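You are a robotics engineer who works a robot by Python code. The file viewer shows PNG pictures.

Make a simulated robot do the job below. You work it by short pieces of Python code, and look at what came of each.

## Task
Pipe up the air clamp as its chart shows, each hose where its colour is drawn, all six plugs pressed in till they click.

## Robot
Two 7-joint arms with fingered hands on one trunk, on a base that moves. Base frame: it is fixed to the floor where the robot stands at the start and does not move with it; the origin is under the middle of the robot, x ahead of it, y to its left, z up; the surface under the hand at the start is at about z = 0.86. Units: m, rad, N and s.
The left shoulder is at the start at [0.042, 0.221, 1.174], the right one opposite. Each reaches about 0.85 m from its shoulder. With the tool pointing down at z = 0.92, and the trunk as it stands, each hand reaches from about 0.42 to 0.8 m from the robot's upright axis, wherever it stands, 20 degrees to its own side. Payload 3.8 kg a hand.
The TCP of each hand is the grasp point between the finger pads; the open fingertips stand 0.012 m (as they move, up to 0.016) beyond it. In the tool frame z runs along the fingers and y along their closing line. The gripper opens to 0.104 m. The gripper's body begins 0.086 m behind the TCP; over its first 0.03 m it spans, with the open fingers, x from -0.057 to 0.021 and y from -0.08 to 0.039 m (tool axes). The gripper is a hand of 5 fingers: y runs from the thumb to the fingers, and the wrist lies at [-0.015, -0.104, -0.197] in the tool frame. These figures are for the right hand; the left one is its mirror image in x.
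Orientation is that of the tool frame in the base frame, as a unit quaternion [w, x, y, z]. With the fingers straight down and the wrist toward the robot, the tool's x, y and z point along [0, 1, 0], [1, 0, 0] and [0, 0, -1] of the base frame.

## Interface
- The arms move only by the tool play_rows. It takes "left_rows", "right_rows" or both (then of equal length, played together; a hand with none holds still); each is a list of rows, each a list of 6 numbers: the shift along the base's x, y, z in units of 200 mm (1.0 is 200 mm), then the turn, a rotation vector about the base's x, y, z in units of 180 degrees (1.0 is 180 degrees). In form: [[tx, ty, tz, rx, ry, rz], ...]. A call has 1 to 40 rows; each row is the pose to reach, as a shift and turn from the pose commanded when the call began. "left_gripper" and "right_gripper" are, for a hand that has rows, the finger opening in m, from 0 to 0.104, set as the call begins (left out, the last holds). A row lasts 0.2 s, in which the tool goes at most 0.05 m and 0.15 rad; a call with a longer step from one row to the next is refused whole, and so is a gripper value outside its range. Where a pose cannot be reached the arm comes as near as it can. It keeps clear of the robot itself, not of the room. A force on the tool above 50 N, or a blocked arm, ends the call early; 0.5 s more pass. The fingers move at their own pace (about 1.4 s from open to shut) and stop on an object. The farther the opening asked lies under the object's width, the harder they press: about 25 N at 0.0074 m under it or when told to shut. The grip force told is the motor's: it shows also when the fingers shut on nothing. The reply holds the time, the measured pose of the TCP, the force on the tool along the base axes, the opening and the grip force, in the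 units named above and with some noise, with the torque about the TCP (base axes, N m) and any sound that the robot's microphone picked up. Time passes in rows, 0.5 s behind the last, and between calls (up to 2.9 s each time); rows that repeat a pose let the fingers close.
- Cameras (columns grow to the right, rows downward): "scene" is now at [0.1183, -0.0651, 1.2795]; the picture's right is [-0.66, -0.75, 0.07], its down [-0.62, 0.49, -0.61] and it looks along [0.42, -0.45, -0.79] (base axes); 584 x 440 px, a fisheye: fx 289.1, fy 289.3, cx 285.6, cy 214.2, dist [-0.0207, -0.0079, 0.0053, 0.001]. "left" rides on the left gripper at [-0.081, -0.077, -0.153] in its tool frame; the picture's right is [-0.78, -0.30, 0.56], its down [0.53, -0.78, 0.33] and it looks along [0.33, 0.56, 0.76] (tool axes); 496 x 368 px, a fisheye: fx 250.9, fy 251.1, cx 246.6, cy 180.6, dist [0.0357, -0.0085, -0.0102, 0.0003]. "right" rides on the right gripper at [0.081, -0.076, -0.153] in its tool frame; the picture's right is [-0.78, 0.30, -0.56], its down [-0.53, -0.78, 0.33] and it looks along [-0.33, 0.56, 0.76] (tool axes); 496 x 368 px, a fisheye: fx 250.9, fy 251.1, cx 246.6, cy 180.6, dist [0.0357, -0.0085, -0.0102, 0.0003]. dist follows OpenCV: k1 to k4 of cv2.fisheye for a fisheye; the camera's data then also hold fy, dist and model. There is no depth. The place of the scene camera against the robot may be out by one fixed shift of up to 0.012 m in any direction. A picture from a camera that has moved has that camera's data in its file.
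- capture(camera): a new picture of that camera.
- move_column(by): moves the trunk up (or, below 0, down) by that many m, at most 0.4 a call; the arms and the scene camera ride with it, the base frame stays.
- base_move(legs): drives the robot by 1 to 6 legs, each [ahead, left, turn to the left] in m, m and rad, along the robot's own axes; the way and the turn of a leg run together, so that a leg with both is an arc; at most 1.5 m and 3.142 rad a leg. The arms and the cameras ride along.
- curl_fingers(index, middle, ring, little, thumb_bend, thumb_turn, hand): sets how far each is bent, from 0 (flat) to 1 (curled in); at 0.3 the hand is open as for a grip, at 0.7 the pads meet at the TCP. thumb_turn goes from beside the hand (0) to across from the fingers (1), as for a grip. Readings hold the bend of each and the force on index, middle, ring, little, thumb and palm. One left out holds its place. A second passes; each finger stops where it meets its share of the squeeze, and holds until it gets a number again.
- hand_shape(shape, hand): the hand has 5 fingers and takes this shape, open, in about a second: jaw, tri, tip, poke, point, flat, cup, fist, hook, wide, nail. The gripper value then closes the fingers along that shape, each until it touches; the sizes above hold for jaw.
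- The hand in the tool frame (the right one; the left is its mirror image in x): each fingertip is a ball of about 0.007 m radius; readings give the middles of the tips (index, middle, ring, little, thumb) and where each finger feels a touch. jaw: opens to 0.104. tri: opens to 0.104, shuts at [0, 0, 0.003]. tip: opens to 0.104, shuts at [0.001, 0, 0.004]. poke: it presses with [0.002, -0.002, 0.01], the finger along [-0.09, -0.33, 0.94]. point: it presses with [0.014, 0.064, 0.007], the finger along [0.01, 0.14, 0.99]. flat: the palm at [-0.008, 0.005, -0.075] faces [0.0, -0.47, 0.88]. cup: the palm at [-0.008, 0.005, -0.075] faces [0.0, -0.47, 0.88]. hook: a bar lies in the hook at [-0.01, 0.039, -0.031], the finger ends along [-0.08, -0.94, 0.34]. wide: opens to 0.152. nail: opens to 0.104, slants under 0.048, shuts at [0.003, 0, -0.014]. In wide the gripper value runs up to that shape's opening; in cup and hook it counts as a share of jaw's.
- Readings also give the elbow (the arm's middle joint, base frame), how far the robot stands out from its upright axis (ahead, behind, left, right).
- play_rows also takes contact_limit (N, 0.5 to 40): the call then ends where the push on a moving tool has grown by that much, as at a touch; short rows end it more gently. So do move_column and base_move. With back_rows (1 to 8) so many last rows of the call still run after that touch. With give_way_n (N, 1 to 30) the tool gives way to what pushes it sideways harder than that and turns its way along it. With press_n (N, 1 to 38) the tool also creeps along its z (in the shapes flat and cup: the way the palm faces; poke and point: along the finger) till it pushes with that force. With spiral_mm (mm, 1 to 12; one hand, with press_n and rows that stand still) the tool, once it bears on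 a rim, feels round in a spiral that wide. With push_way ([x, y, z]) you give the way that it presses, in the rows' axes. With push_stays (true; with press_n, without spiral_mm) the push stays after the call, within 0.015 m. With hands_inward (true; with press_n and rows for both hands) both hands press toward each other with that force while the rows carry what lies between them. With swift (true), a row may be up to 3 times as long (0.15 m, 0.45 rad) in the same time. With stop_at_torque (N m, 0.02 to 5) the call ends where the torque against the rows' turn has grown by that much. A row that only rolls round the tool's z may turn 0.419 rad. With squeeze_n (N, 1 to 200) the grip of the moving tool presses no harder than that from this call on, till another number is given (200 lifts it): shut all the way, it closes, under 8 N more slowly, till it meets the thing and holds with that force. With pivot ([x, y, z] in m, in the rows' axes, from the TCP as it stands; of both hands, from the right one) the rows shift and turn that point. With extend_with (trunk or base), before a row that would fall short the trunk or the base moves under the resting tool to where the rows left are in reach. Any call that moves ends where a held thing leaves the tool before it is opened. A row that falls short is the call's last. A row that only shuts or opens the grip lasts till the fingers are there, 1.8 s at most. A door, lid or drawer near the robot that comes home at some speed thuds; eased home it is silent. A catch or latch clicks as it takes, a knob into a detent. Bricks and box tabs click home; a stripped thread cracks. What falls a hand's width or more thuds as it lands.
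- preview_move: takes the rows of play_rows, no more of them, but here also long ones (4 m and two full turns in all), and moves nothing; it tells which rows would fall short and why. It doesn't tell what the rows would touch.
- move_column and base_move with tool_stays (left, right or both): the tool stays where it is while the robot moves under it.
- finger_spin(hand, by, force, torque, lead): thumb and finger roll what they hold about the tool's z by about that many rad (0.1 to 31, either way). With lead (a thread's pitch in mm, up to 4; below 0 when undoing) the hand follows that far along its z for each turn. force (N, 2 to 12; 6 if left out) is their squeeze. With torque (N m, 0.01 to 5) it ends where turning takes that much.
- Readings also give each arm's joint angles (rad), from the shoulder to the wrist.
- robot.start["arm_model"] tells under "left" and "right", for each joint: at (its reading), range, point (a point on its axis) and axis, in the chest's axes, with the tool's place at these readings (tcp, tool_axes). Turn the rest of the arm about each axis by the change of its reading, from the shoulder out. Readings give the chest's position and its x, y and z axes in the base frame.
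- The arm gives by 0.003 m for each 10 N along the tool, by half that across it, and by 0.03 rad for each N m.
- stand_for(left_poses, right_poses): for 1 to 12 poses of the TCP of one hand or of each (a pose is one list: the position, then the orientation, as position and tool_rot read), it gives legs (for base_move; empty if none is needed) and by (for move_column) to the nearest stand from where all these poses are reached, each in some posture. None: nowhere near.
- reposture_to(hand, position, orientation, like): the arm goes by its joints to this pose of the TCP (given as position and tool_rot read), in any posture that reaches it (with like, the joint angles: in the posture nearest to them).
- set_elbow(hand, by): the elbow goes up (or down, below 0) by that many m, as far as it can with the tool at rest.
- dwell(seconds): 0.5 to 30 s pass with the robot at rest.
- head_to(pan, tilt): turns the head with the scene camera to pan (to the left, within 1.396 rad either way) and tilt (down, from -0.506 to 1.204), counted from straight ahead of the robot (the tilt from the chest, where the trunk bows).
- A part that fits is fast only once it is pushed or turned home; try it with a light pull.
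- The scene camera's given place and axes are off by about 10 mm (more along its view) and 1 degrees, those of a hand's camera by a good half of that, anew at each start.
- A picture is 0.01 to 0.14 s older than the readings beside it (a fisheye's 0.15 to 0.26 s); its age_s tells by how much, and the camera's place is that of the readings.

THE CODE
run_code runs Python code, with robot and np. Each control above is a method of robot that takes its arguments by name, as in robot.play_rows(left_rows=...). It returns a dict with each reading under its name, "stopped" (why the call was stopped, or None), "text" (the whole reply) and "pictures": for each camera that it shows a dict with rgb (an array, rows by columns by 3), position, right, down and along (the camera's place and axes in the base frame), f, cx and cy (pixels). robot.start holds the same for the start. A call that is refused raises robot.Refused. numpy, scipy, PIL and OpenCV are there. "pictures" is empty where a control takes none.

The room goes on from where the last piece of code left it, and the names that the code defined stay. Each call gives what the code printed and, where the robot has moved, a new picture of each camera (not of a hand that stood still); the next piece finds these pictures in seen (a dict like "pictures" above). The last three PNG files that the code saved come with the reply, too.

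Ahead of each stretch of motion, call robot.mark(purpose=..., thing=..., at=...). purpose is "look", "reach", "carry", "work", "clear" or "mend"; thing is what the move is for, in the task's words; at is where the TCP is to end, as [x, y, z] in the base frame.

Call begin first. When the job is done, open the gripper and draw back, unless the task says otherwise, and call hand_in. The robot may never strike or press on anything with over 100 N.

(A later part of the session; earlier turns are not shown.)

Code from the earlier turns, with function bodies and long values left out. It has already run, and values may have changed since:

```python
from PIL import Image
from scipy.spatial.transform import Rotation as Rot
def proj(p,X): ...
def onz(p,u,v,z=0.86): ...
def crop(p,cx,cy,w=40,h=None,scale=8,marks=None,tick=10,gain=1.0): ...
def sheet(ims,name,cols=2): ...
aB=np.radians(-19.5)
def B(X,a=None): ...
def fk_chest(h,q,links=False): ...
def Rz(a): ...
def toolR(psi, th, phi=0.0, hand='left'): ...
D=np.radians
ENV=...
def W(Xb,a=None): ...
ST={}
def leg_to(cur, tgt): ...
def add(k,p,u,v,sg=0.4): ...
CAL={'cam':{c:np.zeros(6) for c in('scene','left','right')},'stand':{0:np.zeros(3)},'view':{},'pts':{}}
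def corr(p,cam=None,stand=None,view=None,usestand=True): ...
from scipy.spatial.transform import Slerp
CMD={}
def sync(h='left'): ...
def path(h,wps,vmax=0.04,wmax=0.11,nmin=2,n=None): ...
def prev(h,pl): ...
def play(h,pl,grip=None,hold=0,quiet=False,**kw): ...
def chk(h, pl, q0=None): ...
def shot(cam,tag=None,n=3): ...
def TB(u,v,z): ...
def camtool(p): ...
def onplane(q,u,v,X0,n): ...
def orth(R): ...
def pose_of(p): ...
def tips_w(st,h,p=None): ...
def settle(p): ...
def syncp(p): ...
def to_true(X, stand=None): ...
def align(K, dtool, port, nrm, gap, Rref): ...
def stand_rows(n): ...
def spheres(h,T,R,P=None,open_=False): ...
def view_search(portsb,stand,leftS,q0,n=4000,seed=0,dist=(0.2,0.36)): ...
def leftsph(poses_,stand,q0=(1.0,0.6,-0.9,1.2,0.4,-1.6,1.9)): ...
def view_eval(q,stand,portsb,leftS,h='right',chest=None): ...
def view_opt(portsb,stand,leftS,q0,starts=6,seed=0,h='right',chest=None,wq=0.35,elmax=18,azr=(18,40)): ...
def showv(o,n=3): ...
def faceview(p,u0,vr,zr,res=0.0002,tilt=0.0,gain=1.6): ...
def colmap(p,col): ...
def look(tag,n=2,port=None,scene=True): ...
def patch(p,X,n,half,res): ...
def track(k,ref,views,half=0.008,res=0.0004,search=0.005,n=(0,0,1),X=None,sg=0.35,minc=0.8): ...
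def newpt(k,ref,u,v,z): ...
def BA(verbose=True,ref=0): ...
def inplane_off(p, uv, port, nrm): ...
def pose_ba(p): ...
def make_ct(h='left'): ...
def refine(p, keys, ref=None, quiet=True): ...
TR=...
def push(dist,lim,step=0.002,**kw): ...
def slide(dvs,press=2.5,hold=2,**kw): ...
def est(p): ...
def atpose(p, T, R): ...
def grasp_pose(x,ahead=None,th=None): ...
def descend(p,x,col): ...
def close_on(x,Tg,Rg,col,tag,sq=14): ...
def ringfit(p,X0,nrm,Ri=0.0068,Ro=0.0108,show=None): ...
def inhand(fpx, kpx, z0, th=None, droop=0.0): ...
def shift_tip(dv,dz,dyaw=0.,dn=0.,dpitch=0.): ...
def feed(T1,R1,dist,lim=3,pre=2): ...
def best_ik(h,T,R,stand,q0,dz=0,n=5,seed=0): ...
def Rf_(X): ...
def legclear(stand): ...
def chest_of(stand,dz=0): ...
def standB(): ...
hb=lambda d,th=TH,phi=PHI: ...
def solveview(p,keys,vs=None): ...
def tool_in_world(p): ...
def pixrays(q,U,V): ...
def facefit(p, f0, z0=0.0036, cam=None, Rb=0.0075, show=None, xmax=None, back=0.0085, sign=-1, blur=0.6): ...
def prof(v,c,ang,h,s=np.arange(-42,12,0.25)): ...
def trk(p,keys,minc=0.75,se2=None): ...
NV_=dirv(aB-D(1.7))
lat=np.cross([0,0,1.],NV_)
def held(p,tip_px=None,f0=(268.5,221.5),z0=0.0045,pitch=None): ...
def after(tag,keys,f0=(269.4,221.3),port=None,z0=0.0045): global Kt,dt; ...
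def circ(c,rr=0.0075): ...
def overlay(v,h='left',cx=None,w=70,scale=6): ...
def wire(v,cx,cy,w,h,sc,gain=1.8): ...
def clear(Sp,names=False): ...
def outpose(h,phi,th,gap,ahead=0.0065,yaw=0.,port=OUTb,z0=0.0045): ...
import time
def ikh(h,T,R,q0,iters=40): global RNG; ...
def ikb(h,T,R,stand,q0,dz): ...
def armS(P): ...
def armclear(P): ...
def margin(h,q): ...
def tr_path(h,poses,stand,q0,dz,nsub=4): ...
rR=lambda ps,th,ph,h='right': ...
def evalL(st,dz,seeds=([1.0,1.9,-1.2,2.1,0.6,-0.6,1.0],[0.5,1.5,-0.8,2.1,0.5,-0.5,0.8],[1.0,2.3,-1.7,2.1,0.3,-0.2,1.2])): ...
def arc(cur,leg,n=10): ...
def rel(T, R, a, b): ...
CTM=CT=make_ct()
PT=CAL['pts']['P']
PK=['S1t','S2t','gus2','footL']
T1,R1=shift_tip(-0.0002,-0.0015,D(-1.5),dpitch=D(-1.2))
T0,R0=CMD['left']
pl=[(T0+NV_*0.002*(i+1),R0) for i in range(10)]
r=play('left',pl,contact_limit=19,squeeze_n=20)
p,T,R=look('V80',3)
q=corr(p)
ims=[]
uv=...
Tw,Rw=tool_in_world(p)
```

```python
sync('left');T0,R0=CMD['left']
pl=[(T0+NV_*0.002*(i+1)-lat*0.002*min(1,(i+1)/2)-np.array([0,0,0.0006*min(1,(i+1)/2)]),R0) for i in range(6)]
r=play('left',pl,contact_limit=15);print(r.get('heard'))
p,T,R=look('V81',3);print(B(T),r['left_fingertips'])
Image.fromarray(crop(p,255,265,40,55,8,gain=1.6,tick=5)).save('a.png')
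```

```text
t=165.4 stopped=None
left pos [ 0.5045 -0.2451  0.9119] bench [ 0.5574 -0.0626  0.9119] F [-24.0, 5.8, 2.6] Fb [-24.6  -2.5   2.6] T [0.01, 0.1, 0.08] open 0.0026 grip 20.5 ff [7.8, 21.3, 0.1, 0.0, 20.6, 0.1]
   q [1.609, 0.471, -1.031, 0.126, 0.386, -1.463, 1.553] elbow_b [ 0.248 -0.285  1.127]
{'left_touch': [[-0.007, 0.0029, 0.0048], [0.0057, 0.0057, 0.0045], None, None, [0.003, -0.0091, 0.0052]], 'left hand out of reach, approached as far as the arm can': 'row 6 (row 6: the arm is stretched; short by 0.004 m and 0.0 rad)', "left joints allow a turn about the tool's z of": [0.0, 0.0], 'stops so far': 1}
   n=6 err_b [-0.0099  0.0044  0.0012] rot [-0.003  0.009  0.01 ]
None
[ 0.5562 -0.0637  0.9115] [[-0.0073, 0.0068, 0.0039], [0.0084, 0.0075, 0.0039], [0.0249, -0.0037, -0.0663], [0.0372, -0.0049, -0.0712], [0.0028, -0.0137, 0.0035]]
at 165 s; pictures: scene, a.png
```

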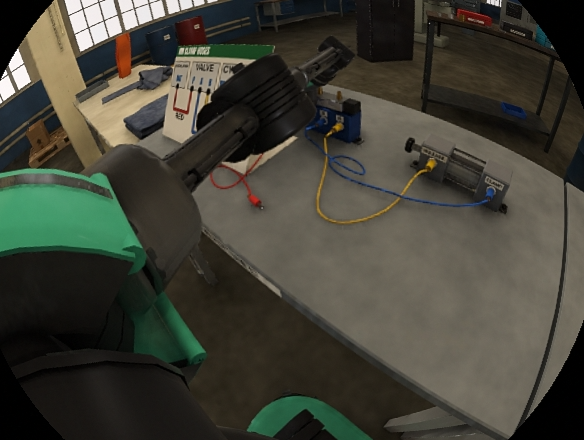

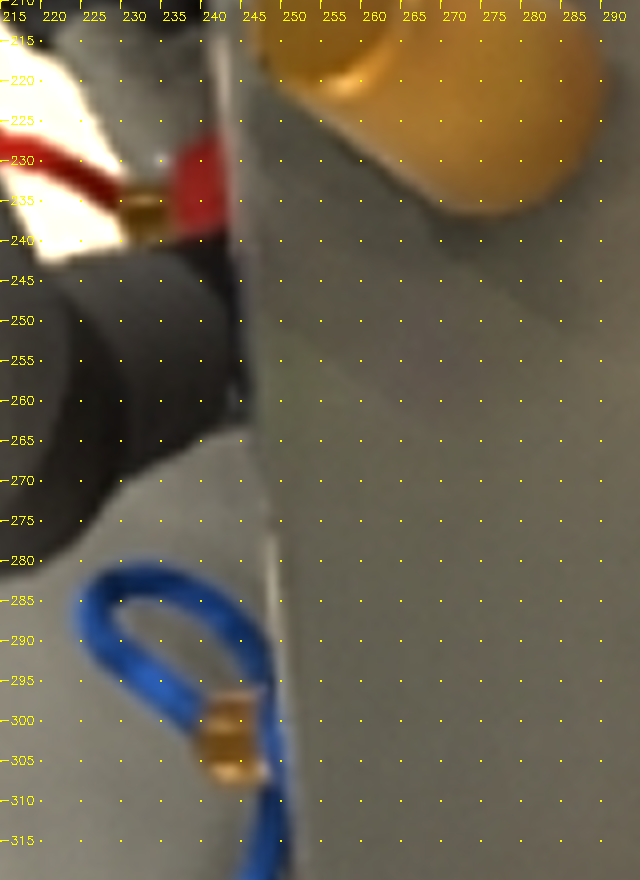

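```python
robot.mark(purpose='mend',thing='red hose plug in P, grip anew squarely',at=[float(v) for v in np.array(ST['left_position'])-NV_*0.003])
T0,R0=CMD['left']
r=play('left',[(T0-NV_*s+lat*s*0.1,R0) for s in (0.005,0.010,0.0135)],hold=2);print(B(np.array(r['left_mean force'])))
p,T,R=look('V82',3);print(B(T),r['left_fingertips'])
q=corr(p);uv=proj(q,CAL['pts']['S1t']);Image.fromarray(crop(p,uv[0],uv[1],22,22,12,gain=1.6,tick=5,marks=[tuple(uv)])).save('b.png')
Image.fromarray(crop(p,255,265,40,55,8,gain=1.6,tick=5)).save('a.png')
```

```text
t=166.6 stopped=None
left pos [ 0.5014 -0.2474  0.9103] bench [ 0.5552 -0.0658  0.9103] F [0.3, -0.6, 2.1] Fb [ 0.5 -0.5  2.1] T [-0.02, 0.02, 0.1] open 0.0022 grip 20.3 ff [11.7, 11.0, 0.1, 0.0, 19.0, 0.1]
   q [1.468, 0.681, -0.997, 0.579, 0.428, -1.634, 1.644] elbow_b [ 0.222 -0.229  1.098]
{'left_mean force': [-0.23, 0.98, 1.94], 'left_touch': [[-0.0093, 0.004, 0.005], [0.0049, 0.0051, 0.0056], None, None, [0.0017, -0.0095, 0.0043]], 'right_mean force': [0.12, 0.14, -0.12], "left joints allow a turn about the tool's z of": [2.269, 0.0], 'stops so far': 1}
   n=5 err_b [ 0.0014 -0.0006 -0.0004] rot [-0.001 -0.004 -0.004]
[-0.5439  0.847   1.94  ]
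[ 0.5548 -0.0652  0.9097] [[-0.01, 0.0076, 0.0044], [0.0075, 0.0088, 0.0032], [0.0249, -0.0037, -0.0663], [0.0372, -0.0049, -0.0712], [0.0016, -0.0129, 0.0027]]
at 167 s; pictures: scene, right, left, b.png, a.png
```

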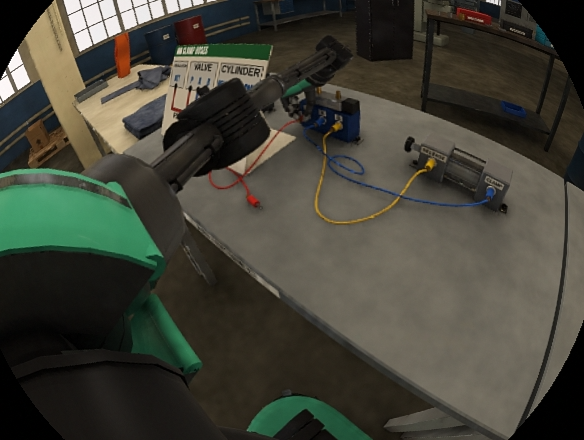

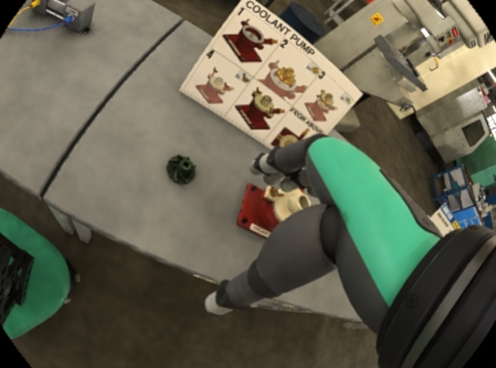

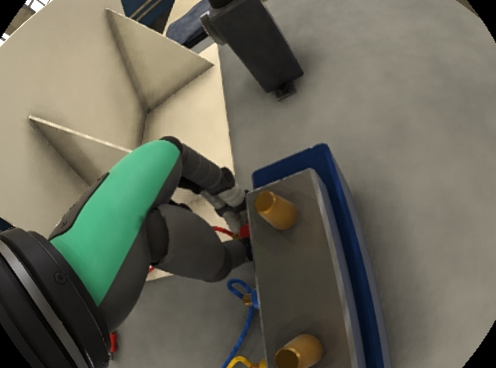

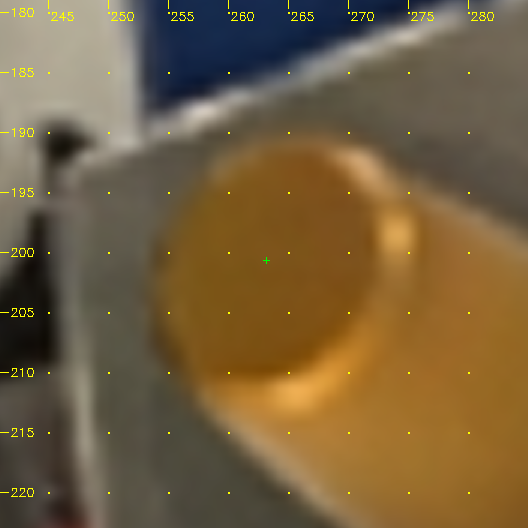

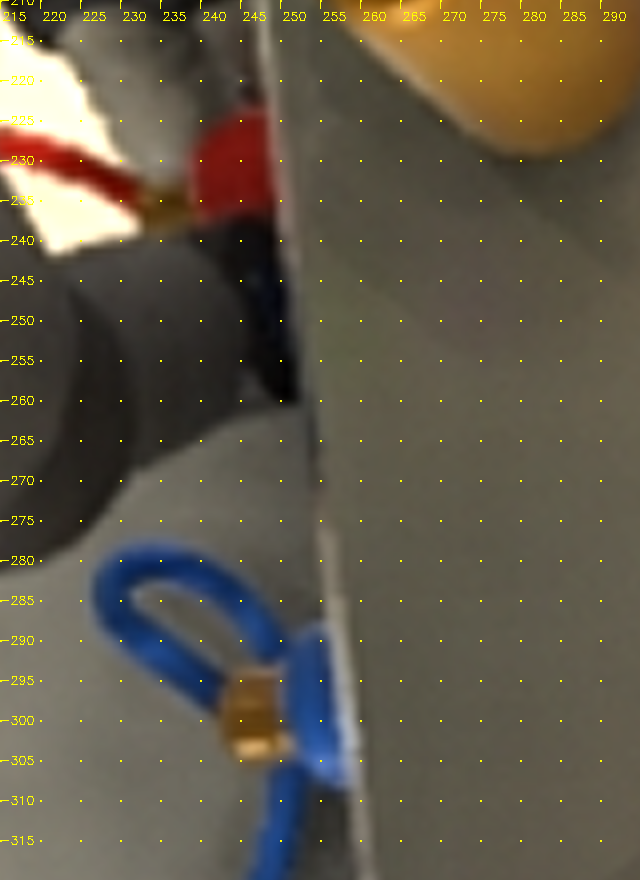

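```python
V82=p;add('S1t',p,263.5,200.7,0.5)
for k in ('gus2','footL'):
    rf,h,rs,se=TR[k];track(k,rf,[p],half=h,res=rs,search=0.012,sg=0.5,minc=0.75)
solveview(p,PK,np.array([0.0015]*3+[0.003]*3));Tw,Rw=tool_in_world(p);print(B(Tw),B(to_true(Tw)))
off=np.array(ST['left_position'])*0.33+pose_of(p)[0]*0.33+to_true(Tw)*0.34-Tw   # readings' frame minus the marks' frame
Rn=hb(-1.0,D(6.0));Tn=PT+lat*0.001-NV_*(0.0033+0.0125+0.005)+[0,0,0.003]
T0,R0=CMD['left'];Tn=T0+(Tn-Tw)-np.array([0,0,0.0003]);print('shift',B(Tn-T0))
sl=Slerp([0,1],Rot.from_matrix([R0,Rn]))
pl=[(T0,R0)]+[(T0+(Tn-T0)*s,sl(s).as_matrix()) for s in (0.2,0.6,0.9,1.0)]
prev('left',pl+[(Tn+NV_*0.018,Rn)])
r=play('left',pl,grip=0.025,hold=1)
p,T,R=look('V83',3);V83=p;print(B(T));q=corr(p);ims=[]
for k in ('S1t','S2t'):
    uv=proj(q,CAL['pts'][k]);ims.append(crop(p,uv[0],uv[1],22,22,9,gain=1.6,tick=5,marks=[tuple(uv)]))
sheet(ims,'b.png',3)
Image.fromarray(crop(p,255,255,40,55,8,gain=1.6,tick=5)).save('a.png')
```

```text
view V82left cost 1.5 [ 0.1 -0.4  0.5] [ 1.2  0.2 -1.5] {'S1t': [-0.0, 0.0], 'gus2': [-0.6, 0.0], 'footL': [0.6, -0.2]}
[ 0.5562 -0.0651  0.9103] [ 0.5549 -0.0653  0.9103]
shift [ 0.0019 -0.001  -0.0029]
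preview: every row is in reach
left fingertips at the last pose, as now bent (base frame): [[0.531, -0.25, 0.903], [0.515, -0.244, 0.901], [0.486, -0.249, 0.969], [0.474, -0.245, 0.972], [0.512, -0.266, 0.902]]
t=169.1 stopped=None
left pos [ 0.5015 -0.2473  0.9068] bench [ 0.5553 -0.0657  0.9068] F [0.6, -0.8, 0.1] Fb [ 0.8 -0.6  0.1] T [-0.01, 0.01, -0.01] open 0.0255 grip 0.1 ff [0.1, 0.0, 0.0, 0.0, 0.0, 0.0]
   q [1.332, 0.859, -0.949, 0.911, 0.492, -1.578, 1.606] elbow_b [ 0.189 -0.187  1.08 ]
{"left joints allow a turn about the tool's z of": [2.094, -0.349], 'stops so far': 1}
   n=6 err_b [-0.0004  0.0005 -0.001 ] rot [ 0.001 -0.003 -0.007]
[ 0.5542 -0.066   0.906 ]
at 169 s; pictures: scene, left, b.png, a.png
```

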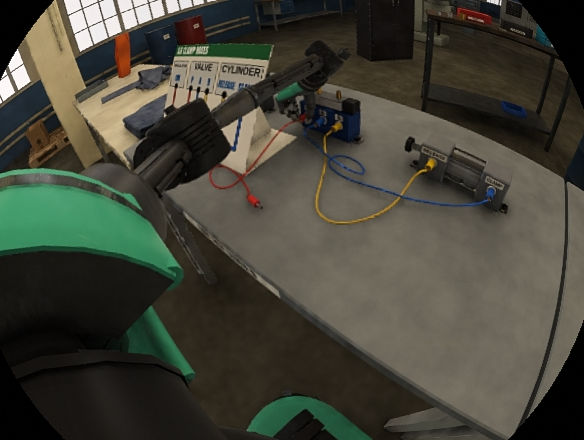

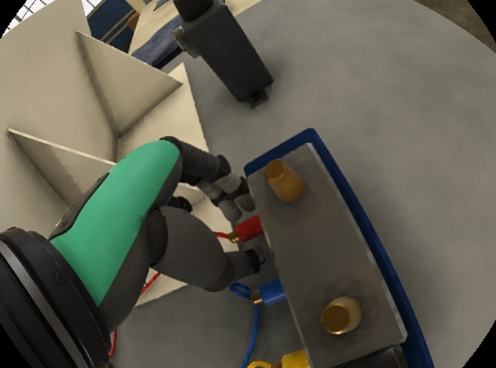

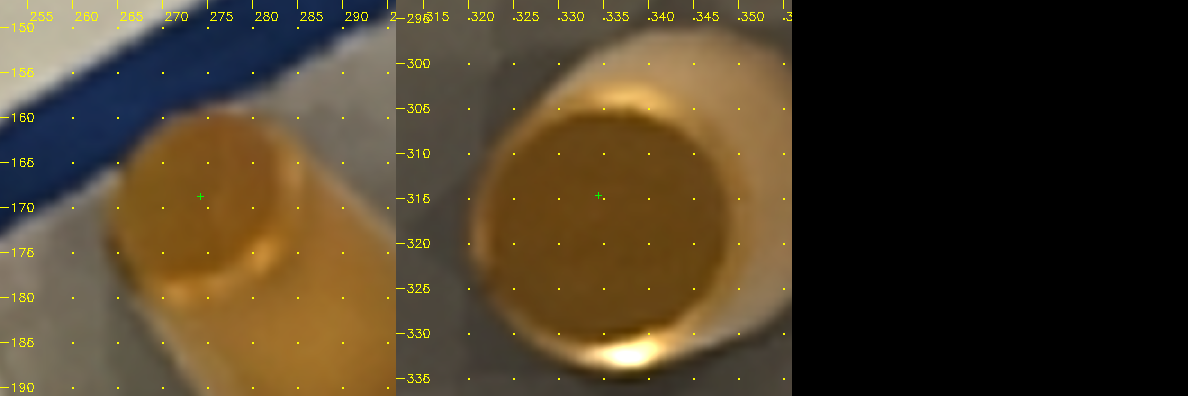

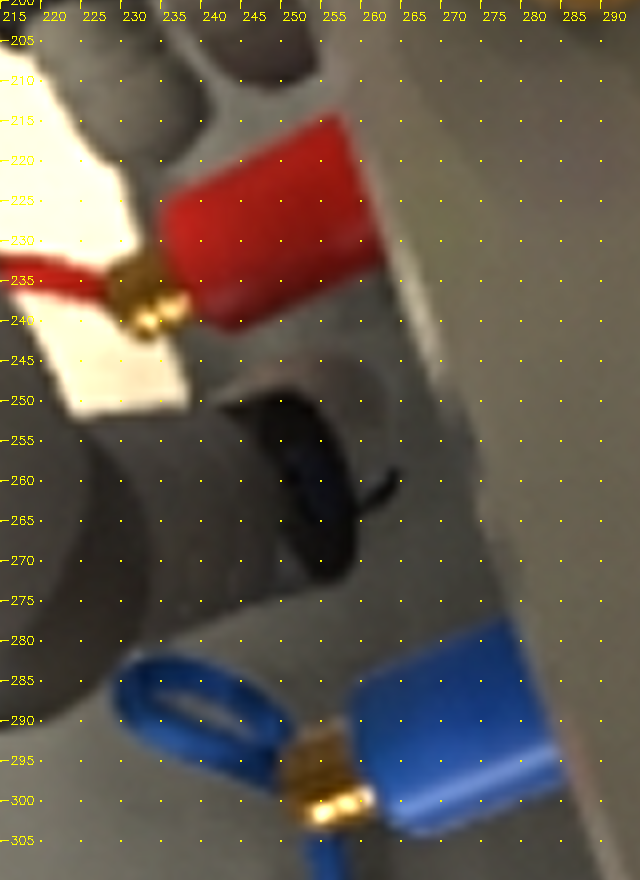

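```python
add('S1t',p,274.3,168.7,0.4);add('S2t',p,335.6,317.8,0.4)
for k in ('gus2','footL'):
    rf,h,rs,se=TR[k];track(k,rf,[p],half=h,res=rs,search=0.012,sg=0.5,minc=0.75)
solveview(p,PK,np.array([0.0015]*3+[0.003]*3));Tw,Rw=tool_in_world(p);q=corr(p)
rn=onz(q,233.2,236.7,PT[2]);bn=onz(q,255.0,296.5,PT[2]);print('nuts: red',B(rn-PT),'blue',B(bn-CAL['pts']['A']))
short=(bn-CAL['pts']['A']-rn+PT)@NV_;cen=PT-NV_*(0.0125+short)+lat*((rn-PT)@lat)*0.5;print('short %.4f'%short,'centre in tool',Rw.T@(cen-Tw))
a=Rw.T@(cen-Tw);T0,R0=CMD['left']
d=R0@np.array([a[0]+0.0048,a[1]+0.0012,0]);d[2]=0;print(B(d))
r=play('left',[(T0+d,R0)]*2,quiet=True) if np.linalg.norm(d)>0.003 else None
r=play('left',[(T0+d,R0)],grip=0.0,hold=3,squeeze_n=20);print(r['left_fingertips'])
```

```text
view V83left cost 1.1 [-0.3  1.3 -1.4] [-2.4 -0.6  0.4] {'S1t': [-0.0, 0.0], 'S2t': [0.0, -0.0], 'gus2': [0.0, 0.1], 'footL': [0.2, 0.1]}
nuts: red [-0.0343  0.0015  0.    ] blue [-0.0307  0.0023  0.    ]
short 0.0035 centre in tool [-0.0076 -0.0018  0.0004]
[ 0.0028 -0.0006  0.    ]
t=170.4 stopped=None
left pos [ 0.5042 -0.2498  0.9044] bench [ 0.5587 -0.0672  0.9044] F [-0.7, -0.5, 0.0] Fb [-0.5 -0.7  0. ] T [0.0, -0.01, 0.01] open 0.0098 grip 20.2 ff [9.6, 7.9, 0.0, 0.0, 18.2, 0.1]
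   q [1.339, 0.843, -0.953, 0.885, 0.485, -1.571, 1.602] elbow_b [ 0.189 -0.191  1.079]
{'left_mean force': [-0.1, 0.13, 0.24], 'left_touch': [[-0.0079, 0.0062, 0.0027], [0.0079, 0.0052, 0.0023], None, None, [0.0005, -0.0082, 0.0025]], 'right_mean force': [0.27, 0.11, 0.17], "left joints allow a turn about the tool's z of": [2.094, -0.349], 'stops so far': 1}
   n=4 err_b [ 0.0001 -0.0004 -0.0034] rot [-0.001 -0.001 -0.007]
[[-0.0081, 0.0106, 0.0044], [0.0087, 0.0108, 0.0031], [0.0258, -0.0065, -0.0589], [0.0361, -0.0085, -0.0646], [0.0, -0.0134, 0.002]]
at 170 s; pictures: scene, left
```

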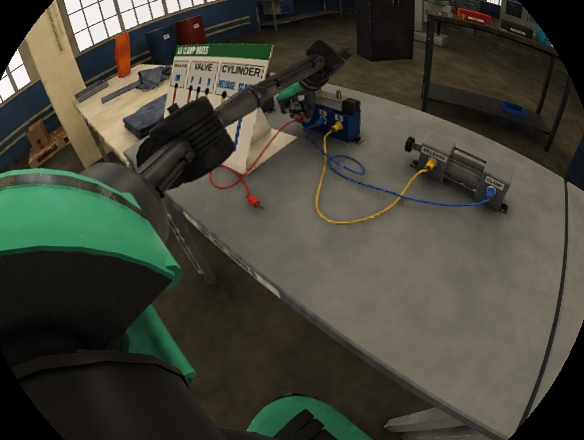

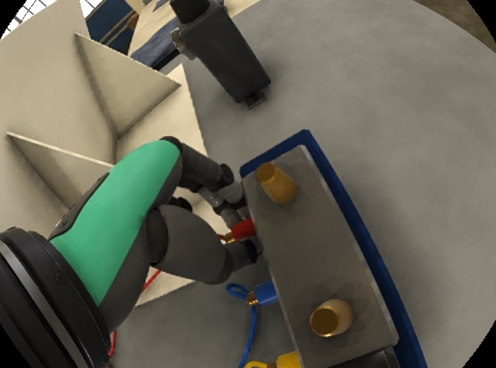

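```python
T0,R0=CMD['left']
robot.mark(purpose='work',thing='red hose plug into valve P',at=[float(v) for v in np.array(ST['left_position'])+NV_*0.005])
pl=[(T0+NV_*0.002*(i+1)-lat*0.25*max(0,0.002*(i+1)-0.003),R0) for i in range(7)]
r=play('left',pl,contact_limit=22);print(r.get('heard'))
p,T,R=look('V84',3);print(B(T),r['left_fingertips'])
Image.fromarray(crop(p,255,255,40,55,8,gain=1.6,tick=5)).save('a.png')
```

```text
t=172.2 stopped=None
left pos [ 0.5108 -0.2517  0.9047] bench [ 0.5655 -0.0668  0.9047] F [-14.6, 5.8, 0.7] Fb [-15.7   0.6   0.7] T [-0.05, -0.08, 0.14] open 0.0087 grip 19.8 ff [15.5, 8.4, 0.1, 0.1, 19.2, 0.0]
   q [1.384, 0.775, -0.962, 0.759, 0.459, -1.543, 1.574] elbow_b [ 0.201 -0.203  1.083]
{'left_touch': [[-0.0072, 0.0061, 0.0032], [0.0091, 0.0068, 0.0025], None, None, [0.0037, -0.0088, 0.002]], "left joints allow a turn about the tool's z of": [2.094, -0.175], 'heard': 'snap', 'stops so far': 1}
   n=7 err_b [-0.0069  0.0032 -0.0031] rot [0.001 0.003 0.005]
snap
[ 0.5667 -0.0666  0.9065] [[-0.0071, 0.0105, 0.0036], [0.0087, 0.0108, 0.0031], [0.0261, -0.005, -0.0662], [0.0369, -0.006, -0.0712], [0.0039, -0.0136, 0.0021]]
at 172 s; pictures: scene, left, a.png
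```

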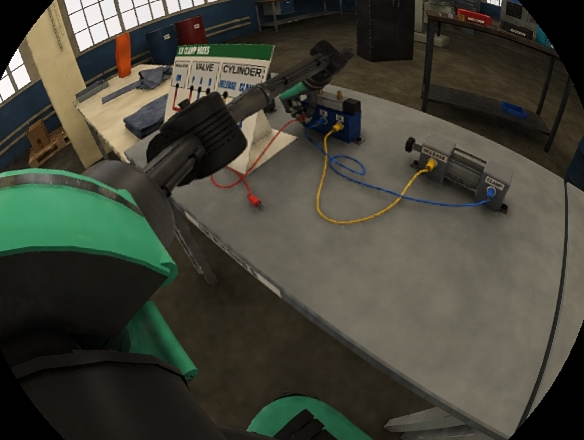

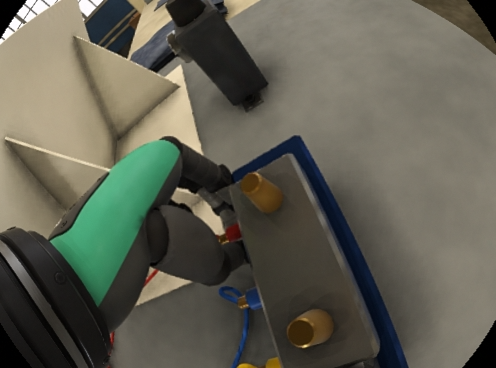

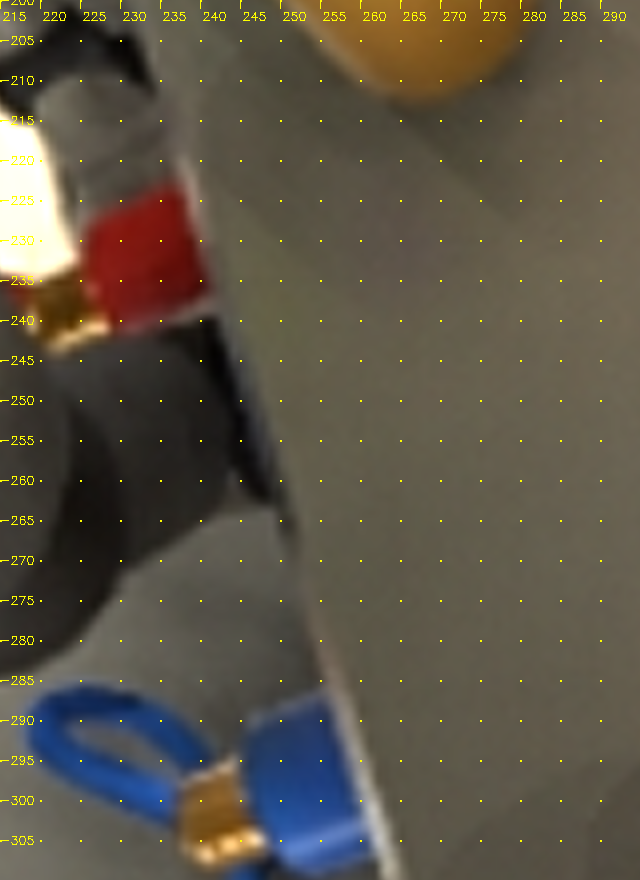

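```python
T0,R0=CMD['left']
robot.mark(purpose='work',thing='red hose plug in P, light pull to check',at=[float(v) for v in np.array(ST['left_position'])-NV_*0.006])
r=play('left',[(T0-NV_*s+lat*s*0.22,R0) for s in (0.005,0.010,0.013,0.015)],hold=2)
print(B(np.array(r['left_mean force'])),r.get('heard'))
p,T,R=look('V85',3);V85=p;print(B(T))
Image.fromarray(crop(p,255,255,40,55,8,gain=1.6,tick=5)).save('a.png')
ps=shot('scene','V85',4);Image.fromarray(crop(ps,270,160,85,65,7,gain=1.4,tick=20)).save('b.png')
```

```text
t=173.5 stopped=None
left pos [ 0.508  -0.2517  0.9055] bench [ 0.5629 -0.0677  0.9055] F [6.9, -2.9, -0.1] Fb [ 7.5 -0.4 -0.1] T [0.01, -0.03, -0.06] open 0.0079 grip 20.3 ff [9.8, 7.0, 0.0, 0.0, 17.5, 0.0]
   q [1.337, 0.838, -0.942, 0.881, 0.478, -1.564, 1.597] elbow_b [ 0.193 -0.19   1.077]
{'left_mean force': [6.91, -2.77, -0.01], 'left_touch': [[-0.0073, 0.0066, 0.003], [0.0077, 0.0067, 0.0017], None, None, [-0.0009, -0.0089, 0.0018]], 'right_mean force': [0.05, -0.23, 0.04], "left joints allow a turn about the tool's z of": [2.094, -0.349], 'stops so far': 1}
   n=6 err_b [ 0.0053 -0.0015 -0.0023] rot [ 0.    -0.007 -0.013]
[ 7.4383 -0.3045 -0.01  ] None
[ 0.5613 -0.0671  0.9036]
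at 174 s; pictures: scene, left, a.png, b.png
```

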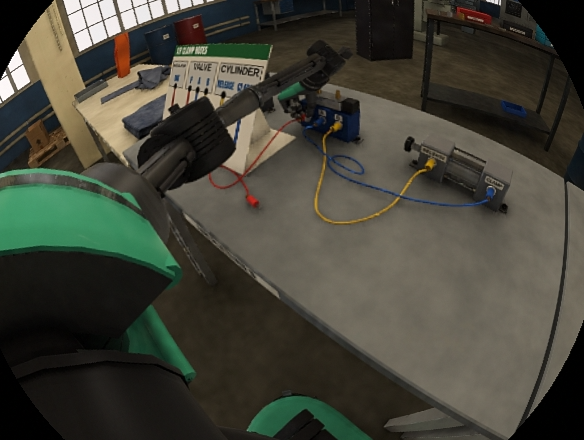

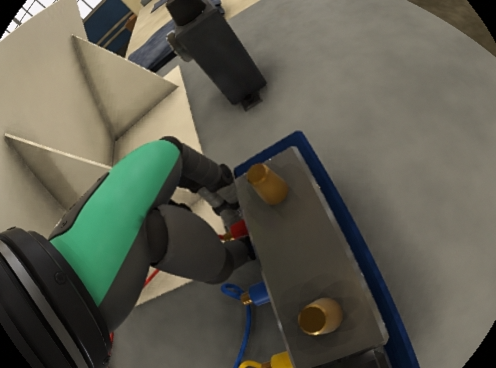

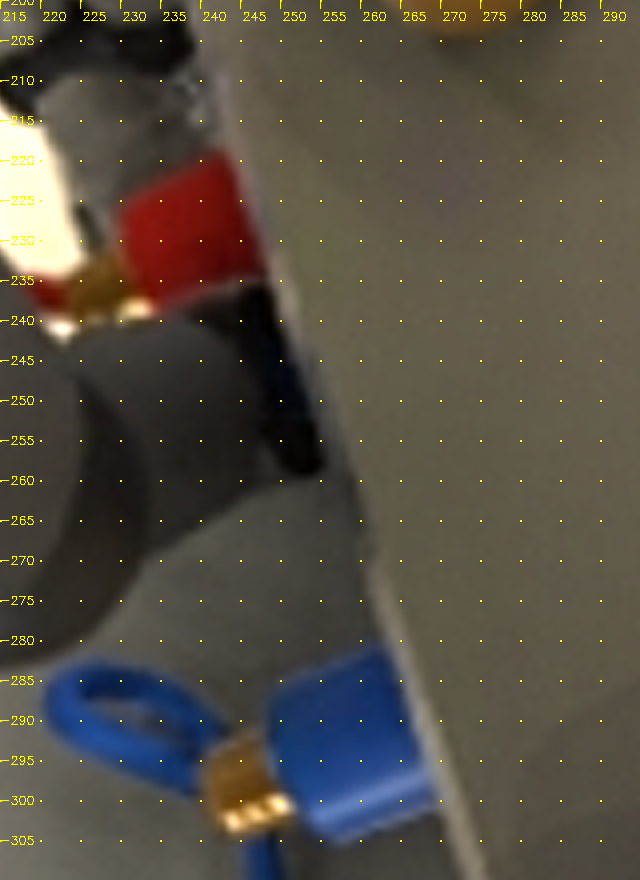

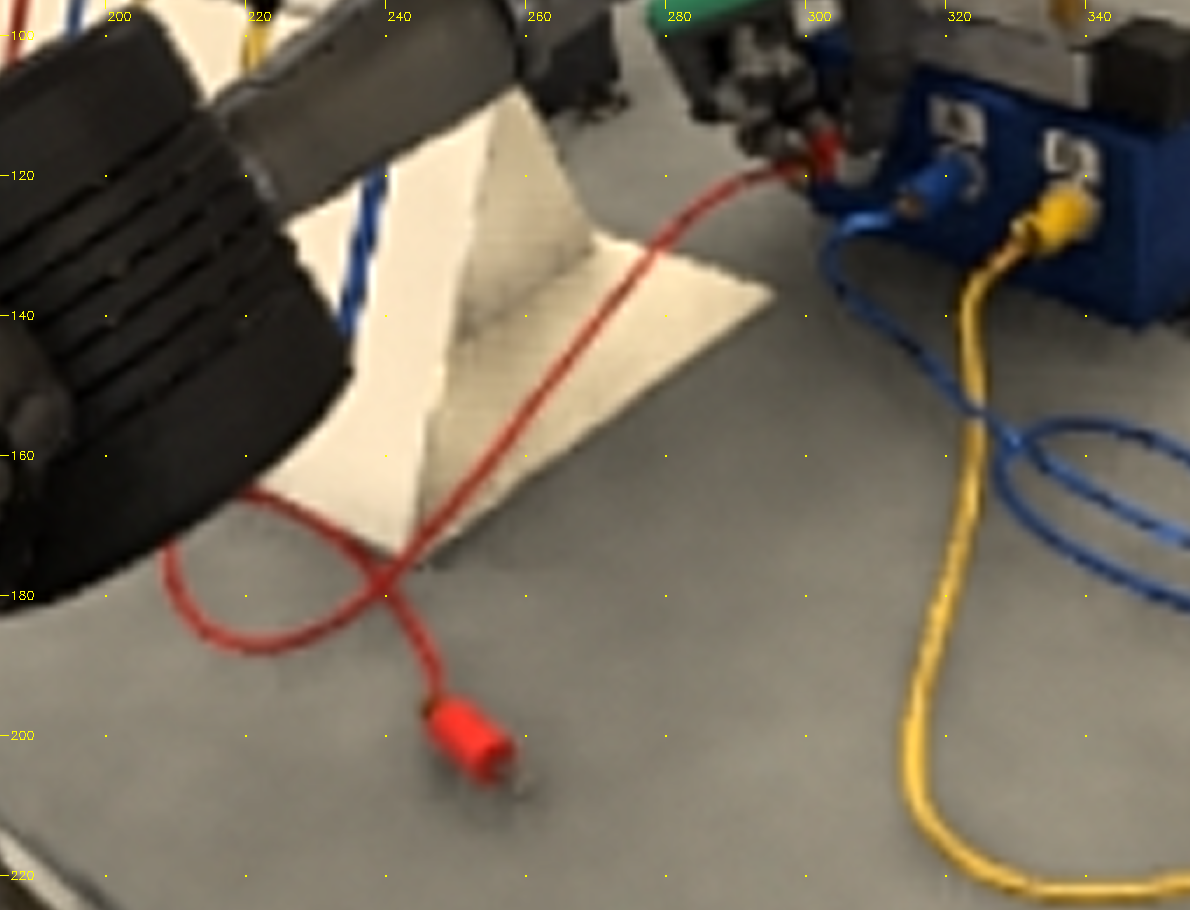

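```python
ENV['boxes']['plugs']=([0.51,-0.18,0.86],[0.58,-0.056,0.913])
ENV['boxes']['valvetop']=([0.584,-0.20,0.93],[0.63,-0.062,0.966]);ENV['boxes']['sil']=([0.598,-0.156,0.96],[0.616,-0.08,0.984])
def fullS(h,T,R,th=D(3),ahead=0.0055):
    sg=-1 if h=='left' else 1
    Pl=np.array([[sg*x,0,0.0042+x*np.tan(th),r] for x,r in ((-0.003,0.008),(0.005,0.008),(0.0125,0.008),(0.022,0.0035),(0.031,0.0035))])
    return np.vstack([spheres(h,T,R),np.c_[Pl[:,:3]@R.T+T,Pl[:,3]]])
def cmin(h,T,R): 
    c=clear(fullS(h,T,R));return np.min(np.array(list(c.values())),0)
from scipy.optimize import minimize
THO=D(3)
Te_,Re_=outpose('right',D(76),THO,0.009,ahead=0.0055);print(Te_,clear(fullS('right',Te_,Re_),True))
vs=[-0.17,-0.09,-0.01,0.06,0.11,0.138]
x0=np.array([[0.53,1.03,0,65],[0.55,1.02,10,72],[0.55,1.0,15,75],[0.55,0.96,15,75],[0.545,0.925,15,76],[0.543,0.912,8,76]]);sc=np.array([0.01,0.01,5,5])
def poses(x):
    x=x.reshape(-1,4)*sc;return [(np.array([a[0],v,a[1]]),toolR(D(a[2]),THO,D(a[3]),'right')) for a,v in zip(x,vs)]+[(Te_,Re_)]
def dense(ps,n=3):
    o=[ps[0]]
    for (Ta,Ra),(Tb,Rb) in zip(ps[:-1],ps[1:]):
        sl=Slerp([0,1],Rot.from_matrix([Ra,Rb]));o+=[(Ta+(Tb-Ta)*s,sl(s).as_matrix()) for s in np.arange(1,n+1)/n]
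    return o
def cost(x):
    c=np.array([cmin('right',T,R) for T,R in dense(poses(x))[:-1]]);X=np.vstack([x.reshape(-1,4),np.array([Te_[0],Te_[2],-2,76])/sc])
    return np.exp(-(c-0.015)/0.005).clip(0,1e3).max(1).sum()+0.03*(np.diff(X,2,axis=0)**2).sum()+0.01*((X[:,2])**2).sum()
t0=time.time();o=minimize(cost,(x0/sc).ravel(),method='L-BFGS-B',options=dict(maxiter=40,eps=1e-2));print(o.fun,time.time()-t0)
print(np.round(o.x.reshape(-1,4)*sc,3));COR=poses(o.x)
for T,R in dense(COR,2): print(np.round(T,3),{k:v for k,v in clear(fullS('right',T,R),True).items() if v[0]<0.022})
```

```text
[0.5427 0.15   0.905 ] {'chart': (0.018, 21), 'gus0.01': (0.01, 19), 'gus0.26': (0.104, 31), 'reg': (0.008, 35), 'knob': (0.055, 3), 'valve': (0.077, 19), 'cyl': (0.3, 21), 'valvetop': (0.066, 22), 'chart2': (0.865, 21), 'pump': (1.127, 21), 'imp': (0.955, 21), 'supply': (0.035, 35), 'plugs': (0.081, 17), 'sil': (0.071, 22), 'table': (0.015, 30), 'gauge': (0.028, 5)}
3.9605841104694335 34.251237630844116
[[ 0.536  1.048 -3.992 69.203]
 [ 0.542  1.035  6.609 61.377]
 [ 0.546  1.021 18.47  56.69 ]
 [ 0.539  1.005 28.863 56.005]
 [ 0.52   0.978 33.067 58.948]
 [ 0.519  0.943 25.14  65.656]]
[ 0.536 -0.17   1.048] {}
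[ 0.539 -0.13   1.042] {}
[ 0.542 -0.09   1.035] {}
[ 0.544 -0.05   1.028] {}
[ 0.546 -0.01   1.021] {}
[0.543 0.025 1.013] {}
[0.539 0.06  1.005] {}
[0.529 0.085 0.991] {}
[0.52  0.11  0.978] {}
[0.519 0.124 0.961] {}
[0.519 0.138 0.943] {}
[0.531 0.144 0.924] {'chart': (0.021, 21), 'gus0.01': (0.019, 24)}
[0.543 0.15  0.905] {'chart': (0.018, 21), 'gus0.01': (0.01, 19), 'reg': (0.008, 35), 'table': (0.015, 30)}
at 174 s; pictures: none, as the robot has not moved
```

```python
R1b=np.array([0.2845,-0.150,0.873])
FULL=[(R1b,rR(-94,2,-2)),(R1b+[0,0,0.035],rR(-94,2,-2)),(np.array([0.35,-0.25,0.99]),rR(-72,2,8)),(np.array([0.46,-0.28,1.05]),rR(-35,3,40))]+COR+[outpose('right',D(76),THO,-0.0175,ahead=0.0055)]
t0=time.time();good=[]
for hd in (40,50,60,70):
  for u in (-0.03,0.0):
    for v in (-0.22,-0.29,-0.36):
      for dz in (-0.06,-0.11):
        st=(u,v,D(hd));best=None
        for q0 in ([1.56,1.07,-1.67,2.24,-1.12,1.15,1.95],[0.9,1.1,-1.1,2.2,-1.3,1.3,1.7]):
            o=tr_path('right',FULL,st,q0,dz,2);e=max(a[1] for a in o)
            if e>2e-3: continue
            mg=min(margin('right',a[0]) for a in o);cl=min(armclear(a[2]) for a in o);w6=min(abs(a[0][5]) for a in o);el=min(a[0][3] for a in o);sc_=min(mg/8,cl,w6/10,(el-0.5)/10)
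            if best is None or sc_>best[0]: best=(sc_,mg,cl,w6,el,o[0][0],o[-1][0],o[-1][2][3])
        if best and best[0]>0.014: good.append((st,dz,best));print(hd,u,v,dz,'mg %.2f clr %.3f w6 %.2f el %.2f'%best[1:5],np.round(best[5],2),np.round(best[6],2),np.round(best[7],2),'%.2f'%legclear(st))
print(time.time()-t0)
```

```text
40 -0.03 -0.22 -0.06 mg 0.14 clr 0.016 w6 0.88 el 1.09 [ 0.93  1.05 -1.15  2.07 -1.3   1.48  1.68] [ 1.15  0.55 -1.12  1.17 -1.83  0.89 -0.33] [ 0.4  -0.31  1.08] 0.29
40 -0.03 -0.29 -0.11 mg 0.11 clr 0.014 w6 0.77 el 0.79 [ 1.58  0.9  -1.64  1.98 -1.04  1.32  1.74] [ 1.54  0.4  -1.53  0.98 -1.52  0.79 -0.29] [ 0.42 -0.32  1.09] 0.22
40 0.0 -0.29 -0.06 mg 0.13 clr 0.018 w6 0.64 el 0.85 [ 1.46  0.83 -1.72  1.95 -1.11  1.2   1.72] [ 1.45  0.36 -1.64  0.96 -1.5   0.67 -0.26] [ 0.43 -0.32  1.13] 0.22
40 0.0 -0.29 -0.11 mg 0.14 clr 0.024 w6 0.76 el 0.98 [ 1.57  0.88 -1.65  2.05 -1.06  1.26  1.82] [ 1.54  0.45 -1.56  1.14 -1.61  0.77 -0.13] [ 0.45 -0.33  1.1 ] 0.22
50 0.0 -0.36 -0.06 mg 0.14 clr 0.017 w6 0.63 el 0.68 [ 1.46  0.85 -1.7   1.87 -1.09  1.15  1.78] [ 1.45  0.38 -1.63  0.82 -1.47  0.66 -0.25] [ 0.43 -0.32  1.13] 0.16
50 0.0 -0.36 -0.11 mg 0.14 clr 0.025 w6 0.75 el 0.85 [ 1.57  0.91 -1.64  1.98 -1.06  1.22  1.87] [ 1.55  0.49 -1.57  1.02 -1.6   0.76 -0.1 ] [ 0.46 -0.33  1.1 ] 0.16
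60 -0.03 -0.36 -0.11 mg 0.12 clr 0.027 w6 0.93 el 1.01 [ 1.01  1.16 -1.02  2.07 -1.2   1.39  1.9 ] [ 1.25  0.74 -1.06  1.16 -1.88  0.93 -0.14] [ 0.45 -0.33  1.05] 0.18
13.706170320510864
at 174 s; pictures: none, as the robot has not moved
```

```python
S3=standB();S4=(-0.02,-0.35,D(57))
T0,R0=CMD['left']
Tv,Rv=np.array([0.515,-0.125,0.985]),rR(-48,14,2,'left')
plA=path('left',[(T0+[0,0,0.035]-NV_*0.002,R0),(W(Tv),Rz(aB)@Rv)],vmax=0.03,wmax=0.13);chk('left',plA)
cam=dict(CT);cam.update(position=W(Tv)+Rz(aB)@Rv@CT['position'],right=Rz(aB)@Rv@CT['right'],down=Rz(aB)@Rv@CT['down'],along=Rz(aB)@Rv@CT['along'])
print('camera',B(cam['position']),'OUT px',proj(cam,CAL['pts']['OUT']),'tip px',proj(CT,np.zeros(3)))
Tk=np.array([S3[0],S3[1],0])+Rz(S3[2])@[0.35,0.40,1.0];Rk=toolR(S3[2]-D(85),0,0,'left');print(Tk)
sv=CMD['left'];CMD['left']=plA[-1]
plB=path('left',[(TB(0.42,-0.22,1.0),Rz(aB)@rR(-70,7,0,'left')),(W(Tk),Rz(aB)@Rk)],vmax=0.04,wmax=0.14);CMD['left']=sv
chk('left',plA+plB);rp=prev('left',plA+plB)
lg4=leg_to(S3,S4);print(lg4,[round(legclear(s),3) for s in arc(S3,lg4)])
print('left ride',[np.round(rel(Tk,Rk,s,S3)[0][:2],2).tolist() for s in arc(S3,lg4,5)])
Tpre,Rpre=R1b+[0,0,0.07],rR(-94,2,-2)
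print('right ride',[np.round(rel(Tpre,Rpre,s,S4)[0][:2],2).tolist() for s in arc(S3,lg4,5)])
```

```text
ik err 0.0003 q end [ 1.1   1.38 -0.79  1.6   0.99 -1.21  1.13] {'chart': (-0.006, 24, 7), 'gus0.01': (0.051, 14, 4), 'valve': (0.003, 13, 0), 'valvetop': (0.014, 13, 1), 'plugs': (-0.003, 7, 0), 'sil': (0.034, 13, 3), 'table': (0.049, 28, 0)}
camera [ 0.4851 -0.2115  1.1526] OUT px [142.6837 157.8632] tip px [244.5181 229.3237]
[ 0.2805 -0.2206  1.    ]
ik err 0.0003 q end [ 1.2   2.24 -1.    2.44  1.59 -0.84  0.5 ] {'chart': (-0.006, 24, 7), 'gus0.01': (0.051, 14, 4), 'valve': (0.003, 13, 0), 'valvetop': (0.014, 13, 1), 'plugs': (-0.003, 7, 0), 'sil': (0.034, 13, 3), 'table': (0.049, 28, 0)}
preview: every row is in reach
left fingertips at the last pose, as now bent (base frame): [[0.198, -0.313, 0.994], [0.204, -0.297, 0.995], [0.196, -0.276, 1.064], [0.198, -0.264, 1.069], [0.179, -0.298, 0.996]]
[0.189711161154513, 0.18049899082697135, 1.0974984694978738] [0.077, 0.048, 0.028, 0.005, -0.016, 0.016, 0.042, 0.082, 0.121, 0.154, 0.182]
left ride [[0.28, -0.22], [0.23, -0.11], [0.16, -0.01], [0.06, 0.07], [-0.05, 0.13], [-0.16, 0.16]]
right ride [[0.21, -0.76], [0.28, -0.65], [0.32, -0.53], [0.34, -0.4], [0.32, -0.27], [0.28, -0.15]]
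at 174 s; pictures: scene
```

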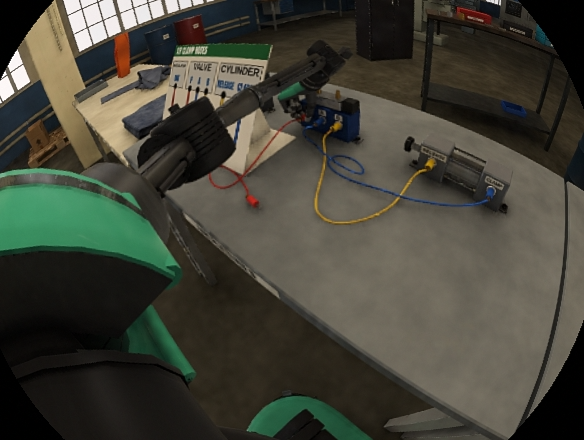

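```python
Tk=np.array([S3[0],S3[1],0])+Rz(S3[2])@[0.33,0.40,1.0]
plB=path('left',[(T0+[0,0,0.035]-NV_*0.002,R0),(TB(0.535,-0.13,0.975),Rz(aB)@rR(-8,4,2,'left')),(TB(0.43,-0.23,1.0),Rz(aB)@rR(-45,3,0,'left')),(W(Tk),Rz(aB)@Rk)],vmax=0.038,wmax=0.14)
chk('left',plB);rp=prev('left',plB)
Sm=(-0.11,-0.44,D(12))
legs=[leg_to(S3,Sm),leg_to(Sm,S4)];AR=arc(S3,legs[0],4)+arc(Sm,legs[1],6)[1:];print(legs,[round(legclear(s),3) for s in AR])
for s in AR:
    a=rel(Tk,Rk,s,S3);b=rel(Tpre,Rpre,s,S4);print(np.round(a[0],2),np.round(b[0],2),'%.3f %.3f'%(cmin('left',*a).min(),cmin('right',*b).min()))
o=tr_path('right',[(Tpre,Rpre)]+FULL,S4,[1.2,1.15,-1.2,2.15,-1.15,1.3,1.9],-0.11,2)
for a in o[::2]: print('%.4f'%a[1],np.round(a[0],2),np.round(a[2][3],2),'%.3f'%armclear(a[2]))
qpre=o[0][0];qnow=np.array(ST['right_joint angles']);c,C=chest_of(S3,-0.11)
for s in np.linspace(0,1,11):
    T_,R_,P_,_=fk_chest('right',qnow+(qpre-qnow)*s,True);T_=C@T_+c;R_=C@R_;P_=P_@C.T+c;cl=clear(np.vstack([spheres('right',T_,R_),armS(P_)]),True);k=min(cl,key=lambda k:cl[k][0]);print('%.1f'%s,np.round(T_,2),'wrist',np.round(P_[5],2),'elbow',np.round(P_[3],2),k,cl[k])
```

```text
ik err 0.0002 q end [ 1.26  2.32 -1.05  2.49  1.63 -0.83  0.44] {'chart': (0.035, 23, 2), 'gus0.01': (0.055, 14, 0), 'valve': (0.003, 13, 0), 'valvetop': (0.014, 13, 0), 'plugs': (0.001, 28, 0), 'sil': (0.035, 5, 0), 'table': (0.053, 28, 0)}
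preview: every row is in reach
left fingertips at the last pose, as now bent (base frame): [[0.18, -0.304, 0.994], [0.186, -0.288, 0.995], [0.178, -0.268, 1.064], [0.18, -0.256, 1.069], [0.161, -0.289, 0.996]]
[[0.006297225520562188, 0.1430361981371328, 0.31210030610042533], [0.12842330876170044, 0.023801853392841132, 0.7853981633974483]] [0.077, 0.07, 0.076, 0.077, 0.072, 0.069, 0.091, 0.105, 0.137, 0.164, 0.182]
[ 0.26 -0.22  1.  ] [ 0.21 -0.76  0.94] 0.127 0.071
[ 0.23 -0.16  1.  ] [ 0.23 -0.7   0.94] 0.127 0.071
[ 0.2  -0.09  1.  ] [ 0.24 -0.64  0.94] 0.127 0.071
[ 0.17 -0.04  1.  ] [ 0.24 -0.58  0.94] 0.127 0.071
[0.13 0.02 1.  ] [ 0.25 -0.51  0.94] 0.131 0.071
[0.09 0.06 1.  ] [ 0.27 -0.46  0.94] 0.145 0.071
[0.04 0.09 1.  ] [ 0.29 -0.4   0.94] 0.171 0.071
[-0.01  0.11  1.  ] [ 0.3  -0.34  0.94] 0.206 0.071
[-0.06  0.13  1.  ] [ 0.3  -0.27  0.94] 0.247 0.071
[-0.12  0.14  1.  ] [ 0.3  -0.21  0.94] 0.293 0.071
[-0.18  0.14  1.  ] [ 0.28 -0.15  0.94] 0.342 0.061
0.0000 [ 1.3   1.14 -1.14  2.11 -1.05  1.45  2.  ] [ 0.48 -0.45  1.1 ] 0.079
0.0000 [ 1.19  1.13 -1.23  2.08 -1.17  1.34  1.9 ] [ 0.48 -0.46  1.08] 0.054
0.0000 [ 1.25  1.14 -1.18  2.1  -1.11  1.39  1.95] [ 0.48 -0.45  1.09] 0.066
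0.0000 [ 1.39  1.41 -1.05  2.25 -0.96  1.79  1.64] [ 0.47 -0.52  1.13] 0.143
0.0001 [ 1.52  1.78 -0.93  2.39 -1.26  1.84  0.73] [ 0.42 -0.62  1.17] 0.218
0.0000 [ 1.53  1.83 -1.18  2.19 -1.38  1.16 -0.09] [ 0.41 -0.63  1.16] 0.219
0.0000 [ 1.51  1.43 -1.12  1.9  -1.47  1.39 -0.18] [ 0.47 -0.53  1.14] 0.153
0.0000 [ 1.55  1.08 -1.15  1.55 -1.54  1.52 -0.41] [ 0.48 -0.43  1.13] 0.101
0.0000 [ 1.59  0.81 -1.19  1.22 -1.57  1.54 -0.65] [ 0.47 -0.35  1.13] 0.073
0.0000 [ 1.56  0.65 -1.2   1.04 -1.57  1.46 -0.77] [ 0.46 -0.31  1.12] 0.039
0.0000 [ 1.46  0.64 -1.18  1.05 -1.58  1.26 -0.65] [ 0.45 -0.31  1.09] 0.028
0.0000 [ 1.33  0.74 -1.24  1.28 -1.88  0.88  0.02] [ 0.46 -0.34  1.06] 0.031
0.0000 [ 1.34  0.72 -1.22  1.18 -1.82  0.88 -0.1 ] [ 0.46 -0.33  1.07] 0.050
0.0 [ 0.14 -1.02  1.21] wrist [ 0.04 -1.03  1.41] elbow [-0.11 -1.1   1.12] pump (0.273, 28)
0.1 [ 0.23 -1.04  1.23] wrist [ 0.07 -1.03  1.38] elbow [-0.1  -1.1   1.11] pump (0.254, 28)
0.2 [ 0.31 -1.06  1.26] wrist [ 0.1  -1.03  1.36] elbow [-0.09 -1.1   1.1 ] chart2 (0.262, 13)
0.3 [ 0.36 -1.06  1.31] wrist [ 0.14 -1.02  1.33] elbow [-0.08 -1.1   1.09] chart2 (0.249, 7)
0.4 [ 0.39 -1.01  1.34] wrist [ 0.17 -1.01  1.3 ] elbow [-0.06 -1.09  1.09] chart2 (0.251, 7)
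0.5 [ 0.4  -0.94  1.36] wrist [ 0.2  -0.99  1.28] elbow [-0.05 -1.09  1.08] table (0.25, 42)
0.6 [ 0.39 -0.84  1.33] wrist [ 0.22 -0.97  1.25] elbow [-0.03 -1.09  1.08] table (0.238, 42)
0.7 [ 0.35 -0.75  1.26] wrist [ 0.24 -0.94  1.22] elbow [-0.02 -1.09  1.08] pump (0.227, 40)
0.8 [ 0.31 -0.7   1.15] wrist [ 0.26 -0.91  1.19] elbow [ 0.   -1.08  1.08] pump (0.218, 40)
0.9 [ 0.25 -0.7   1.03] wrist [ 0.27 -0.88  1.16] elbow [ 0.02 -1.08  1.09] table (0.159, 7)
1.0 [ 0.21 -0.76  0.94] wrist [ 0.27 -0.86  1.14] elbow [ 0.03 -1.07  1.1 ] table (0.072, 28)
at 174 s; pictures: scene
```

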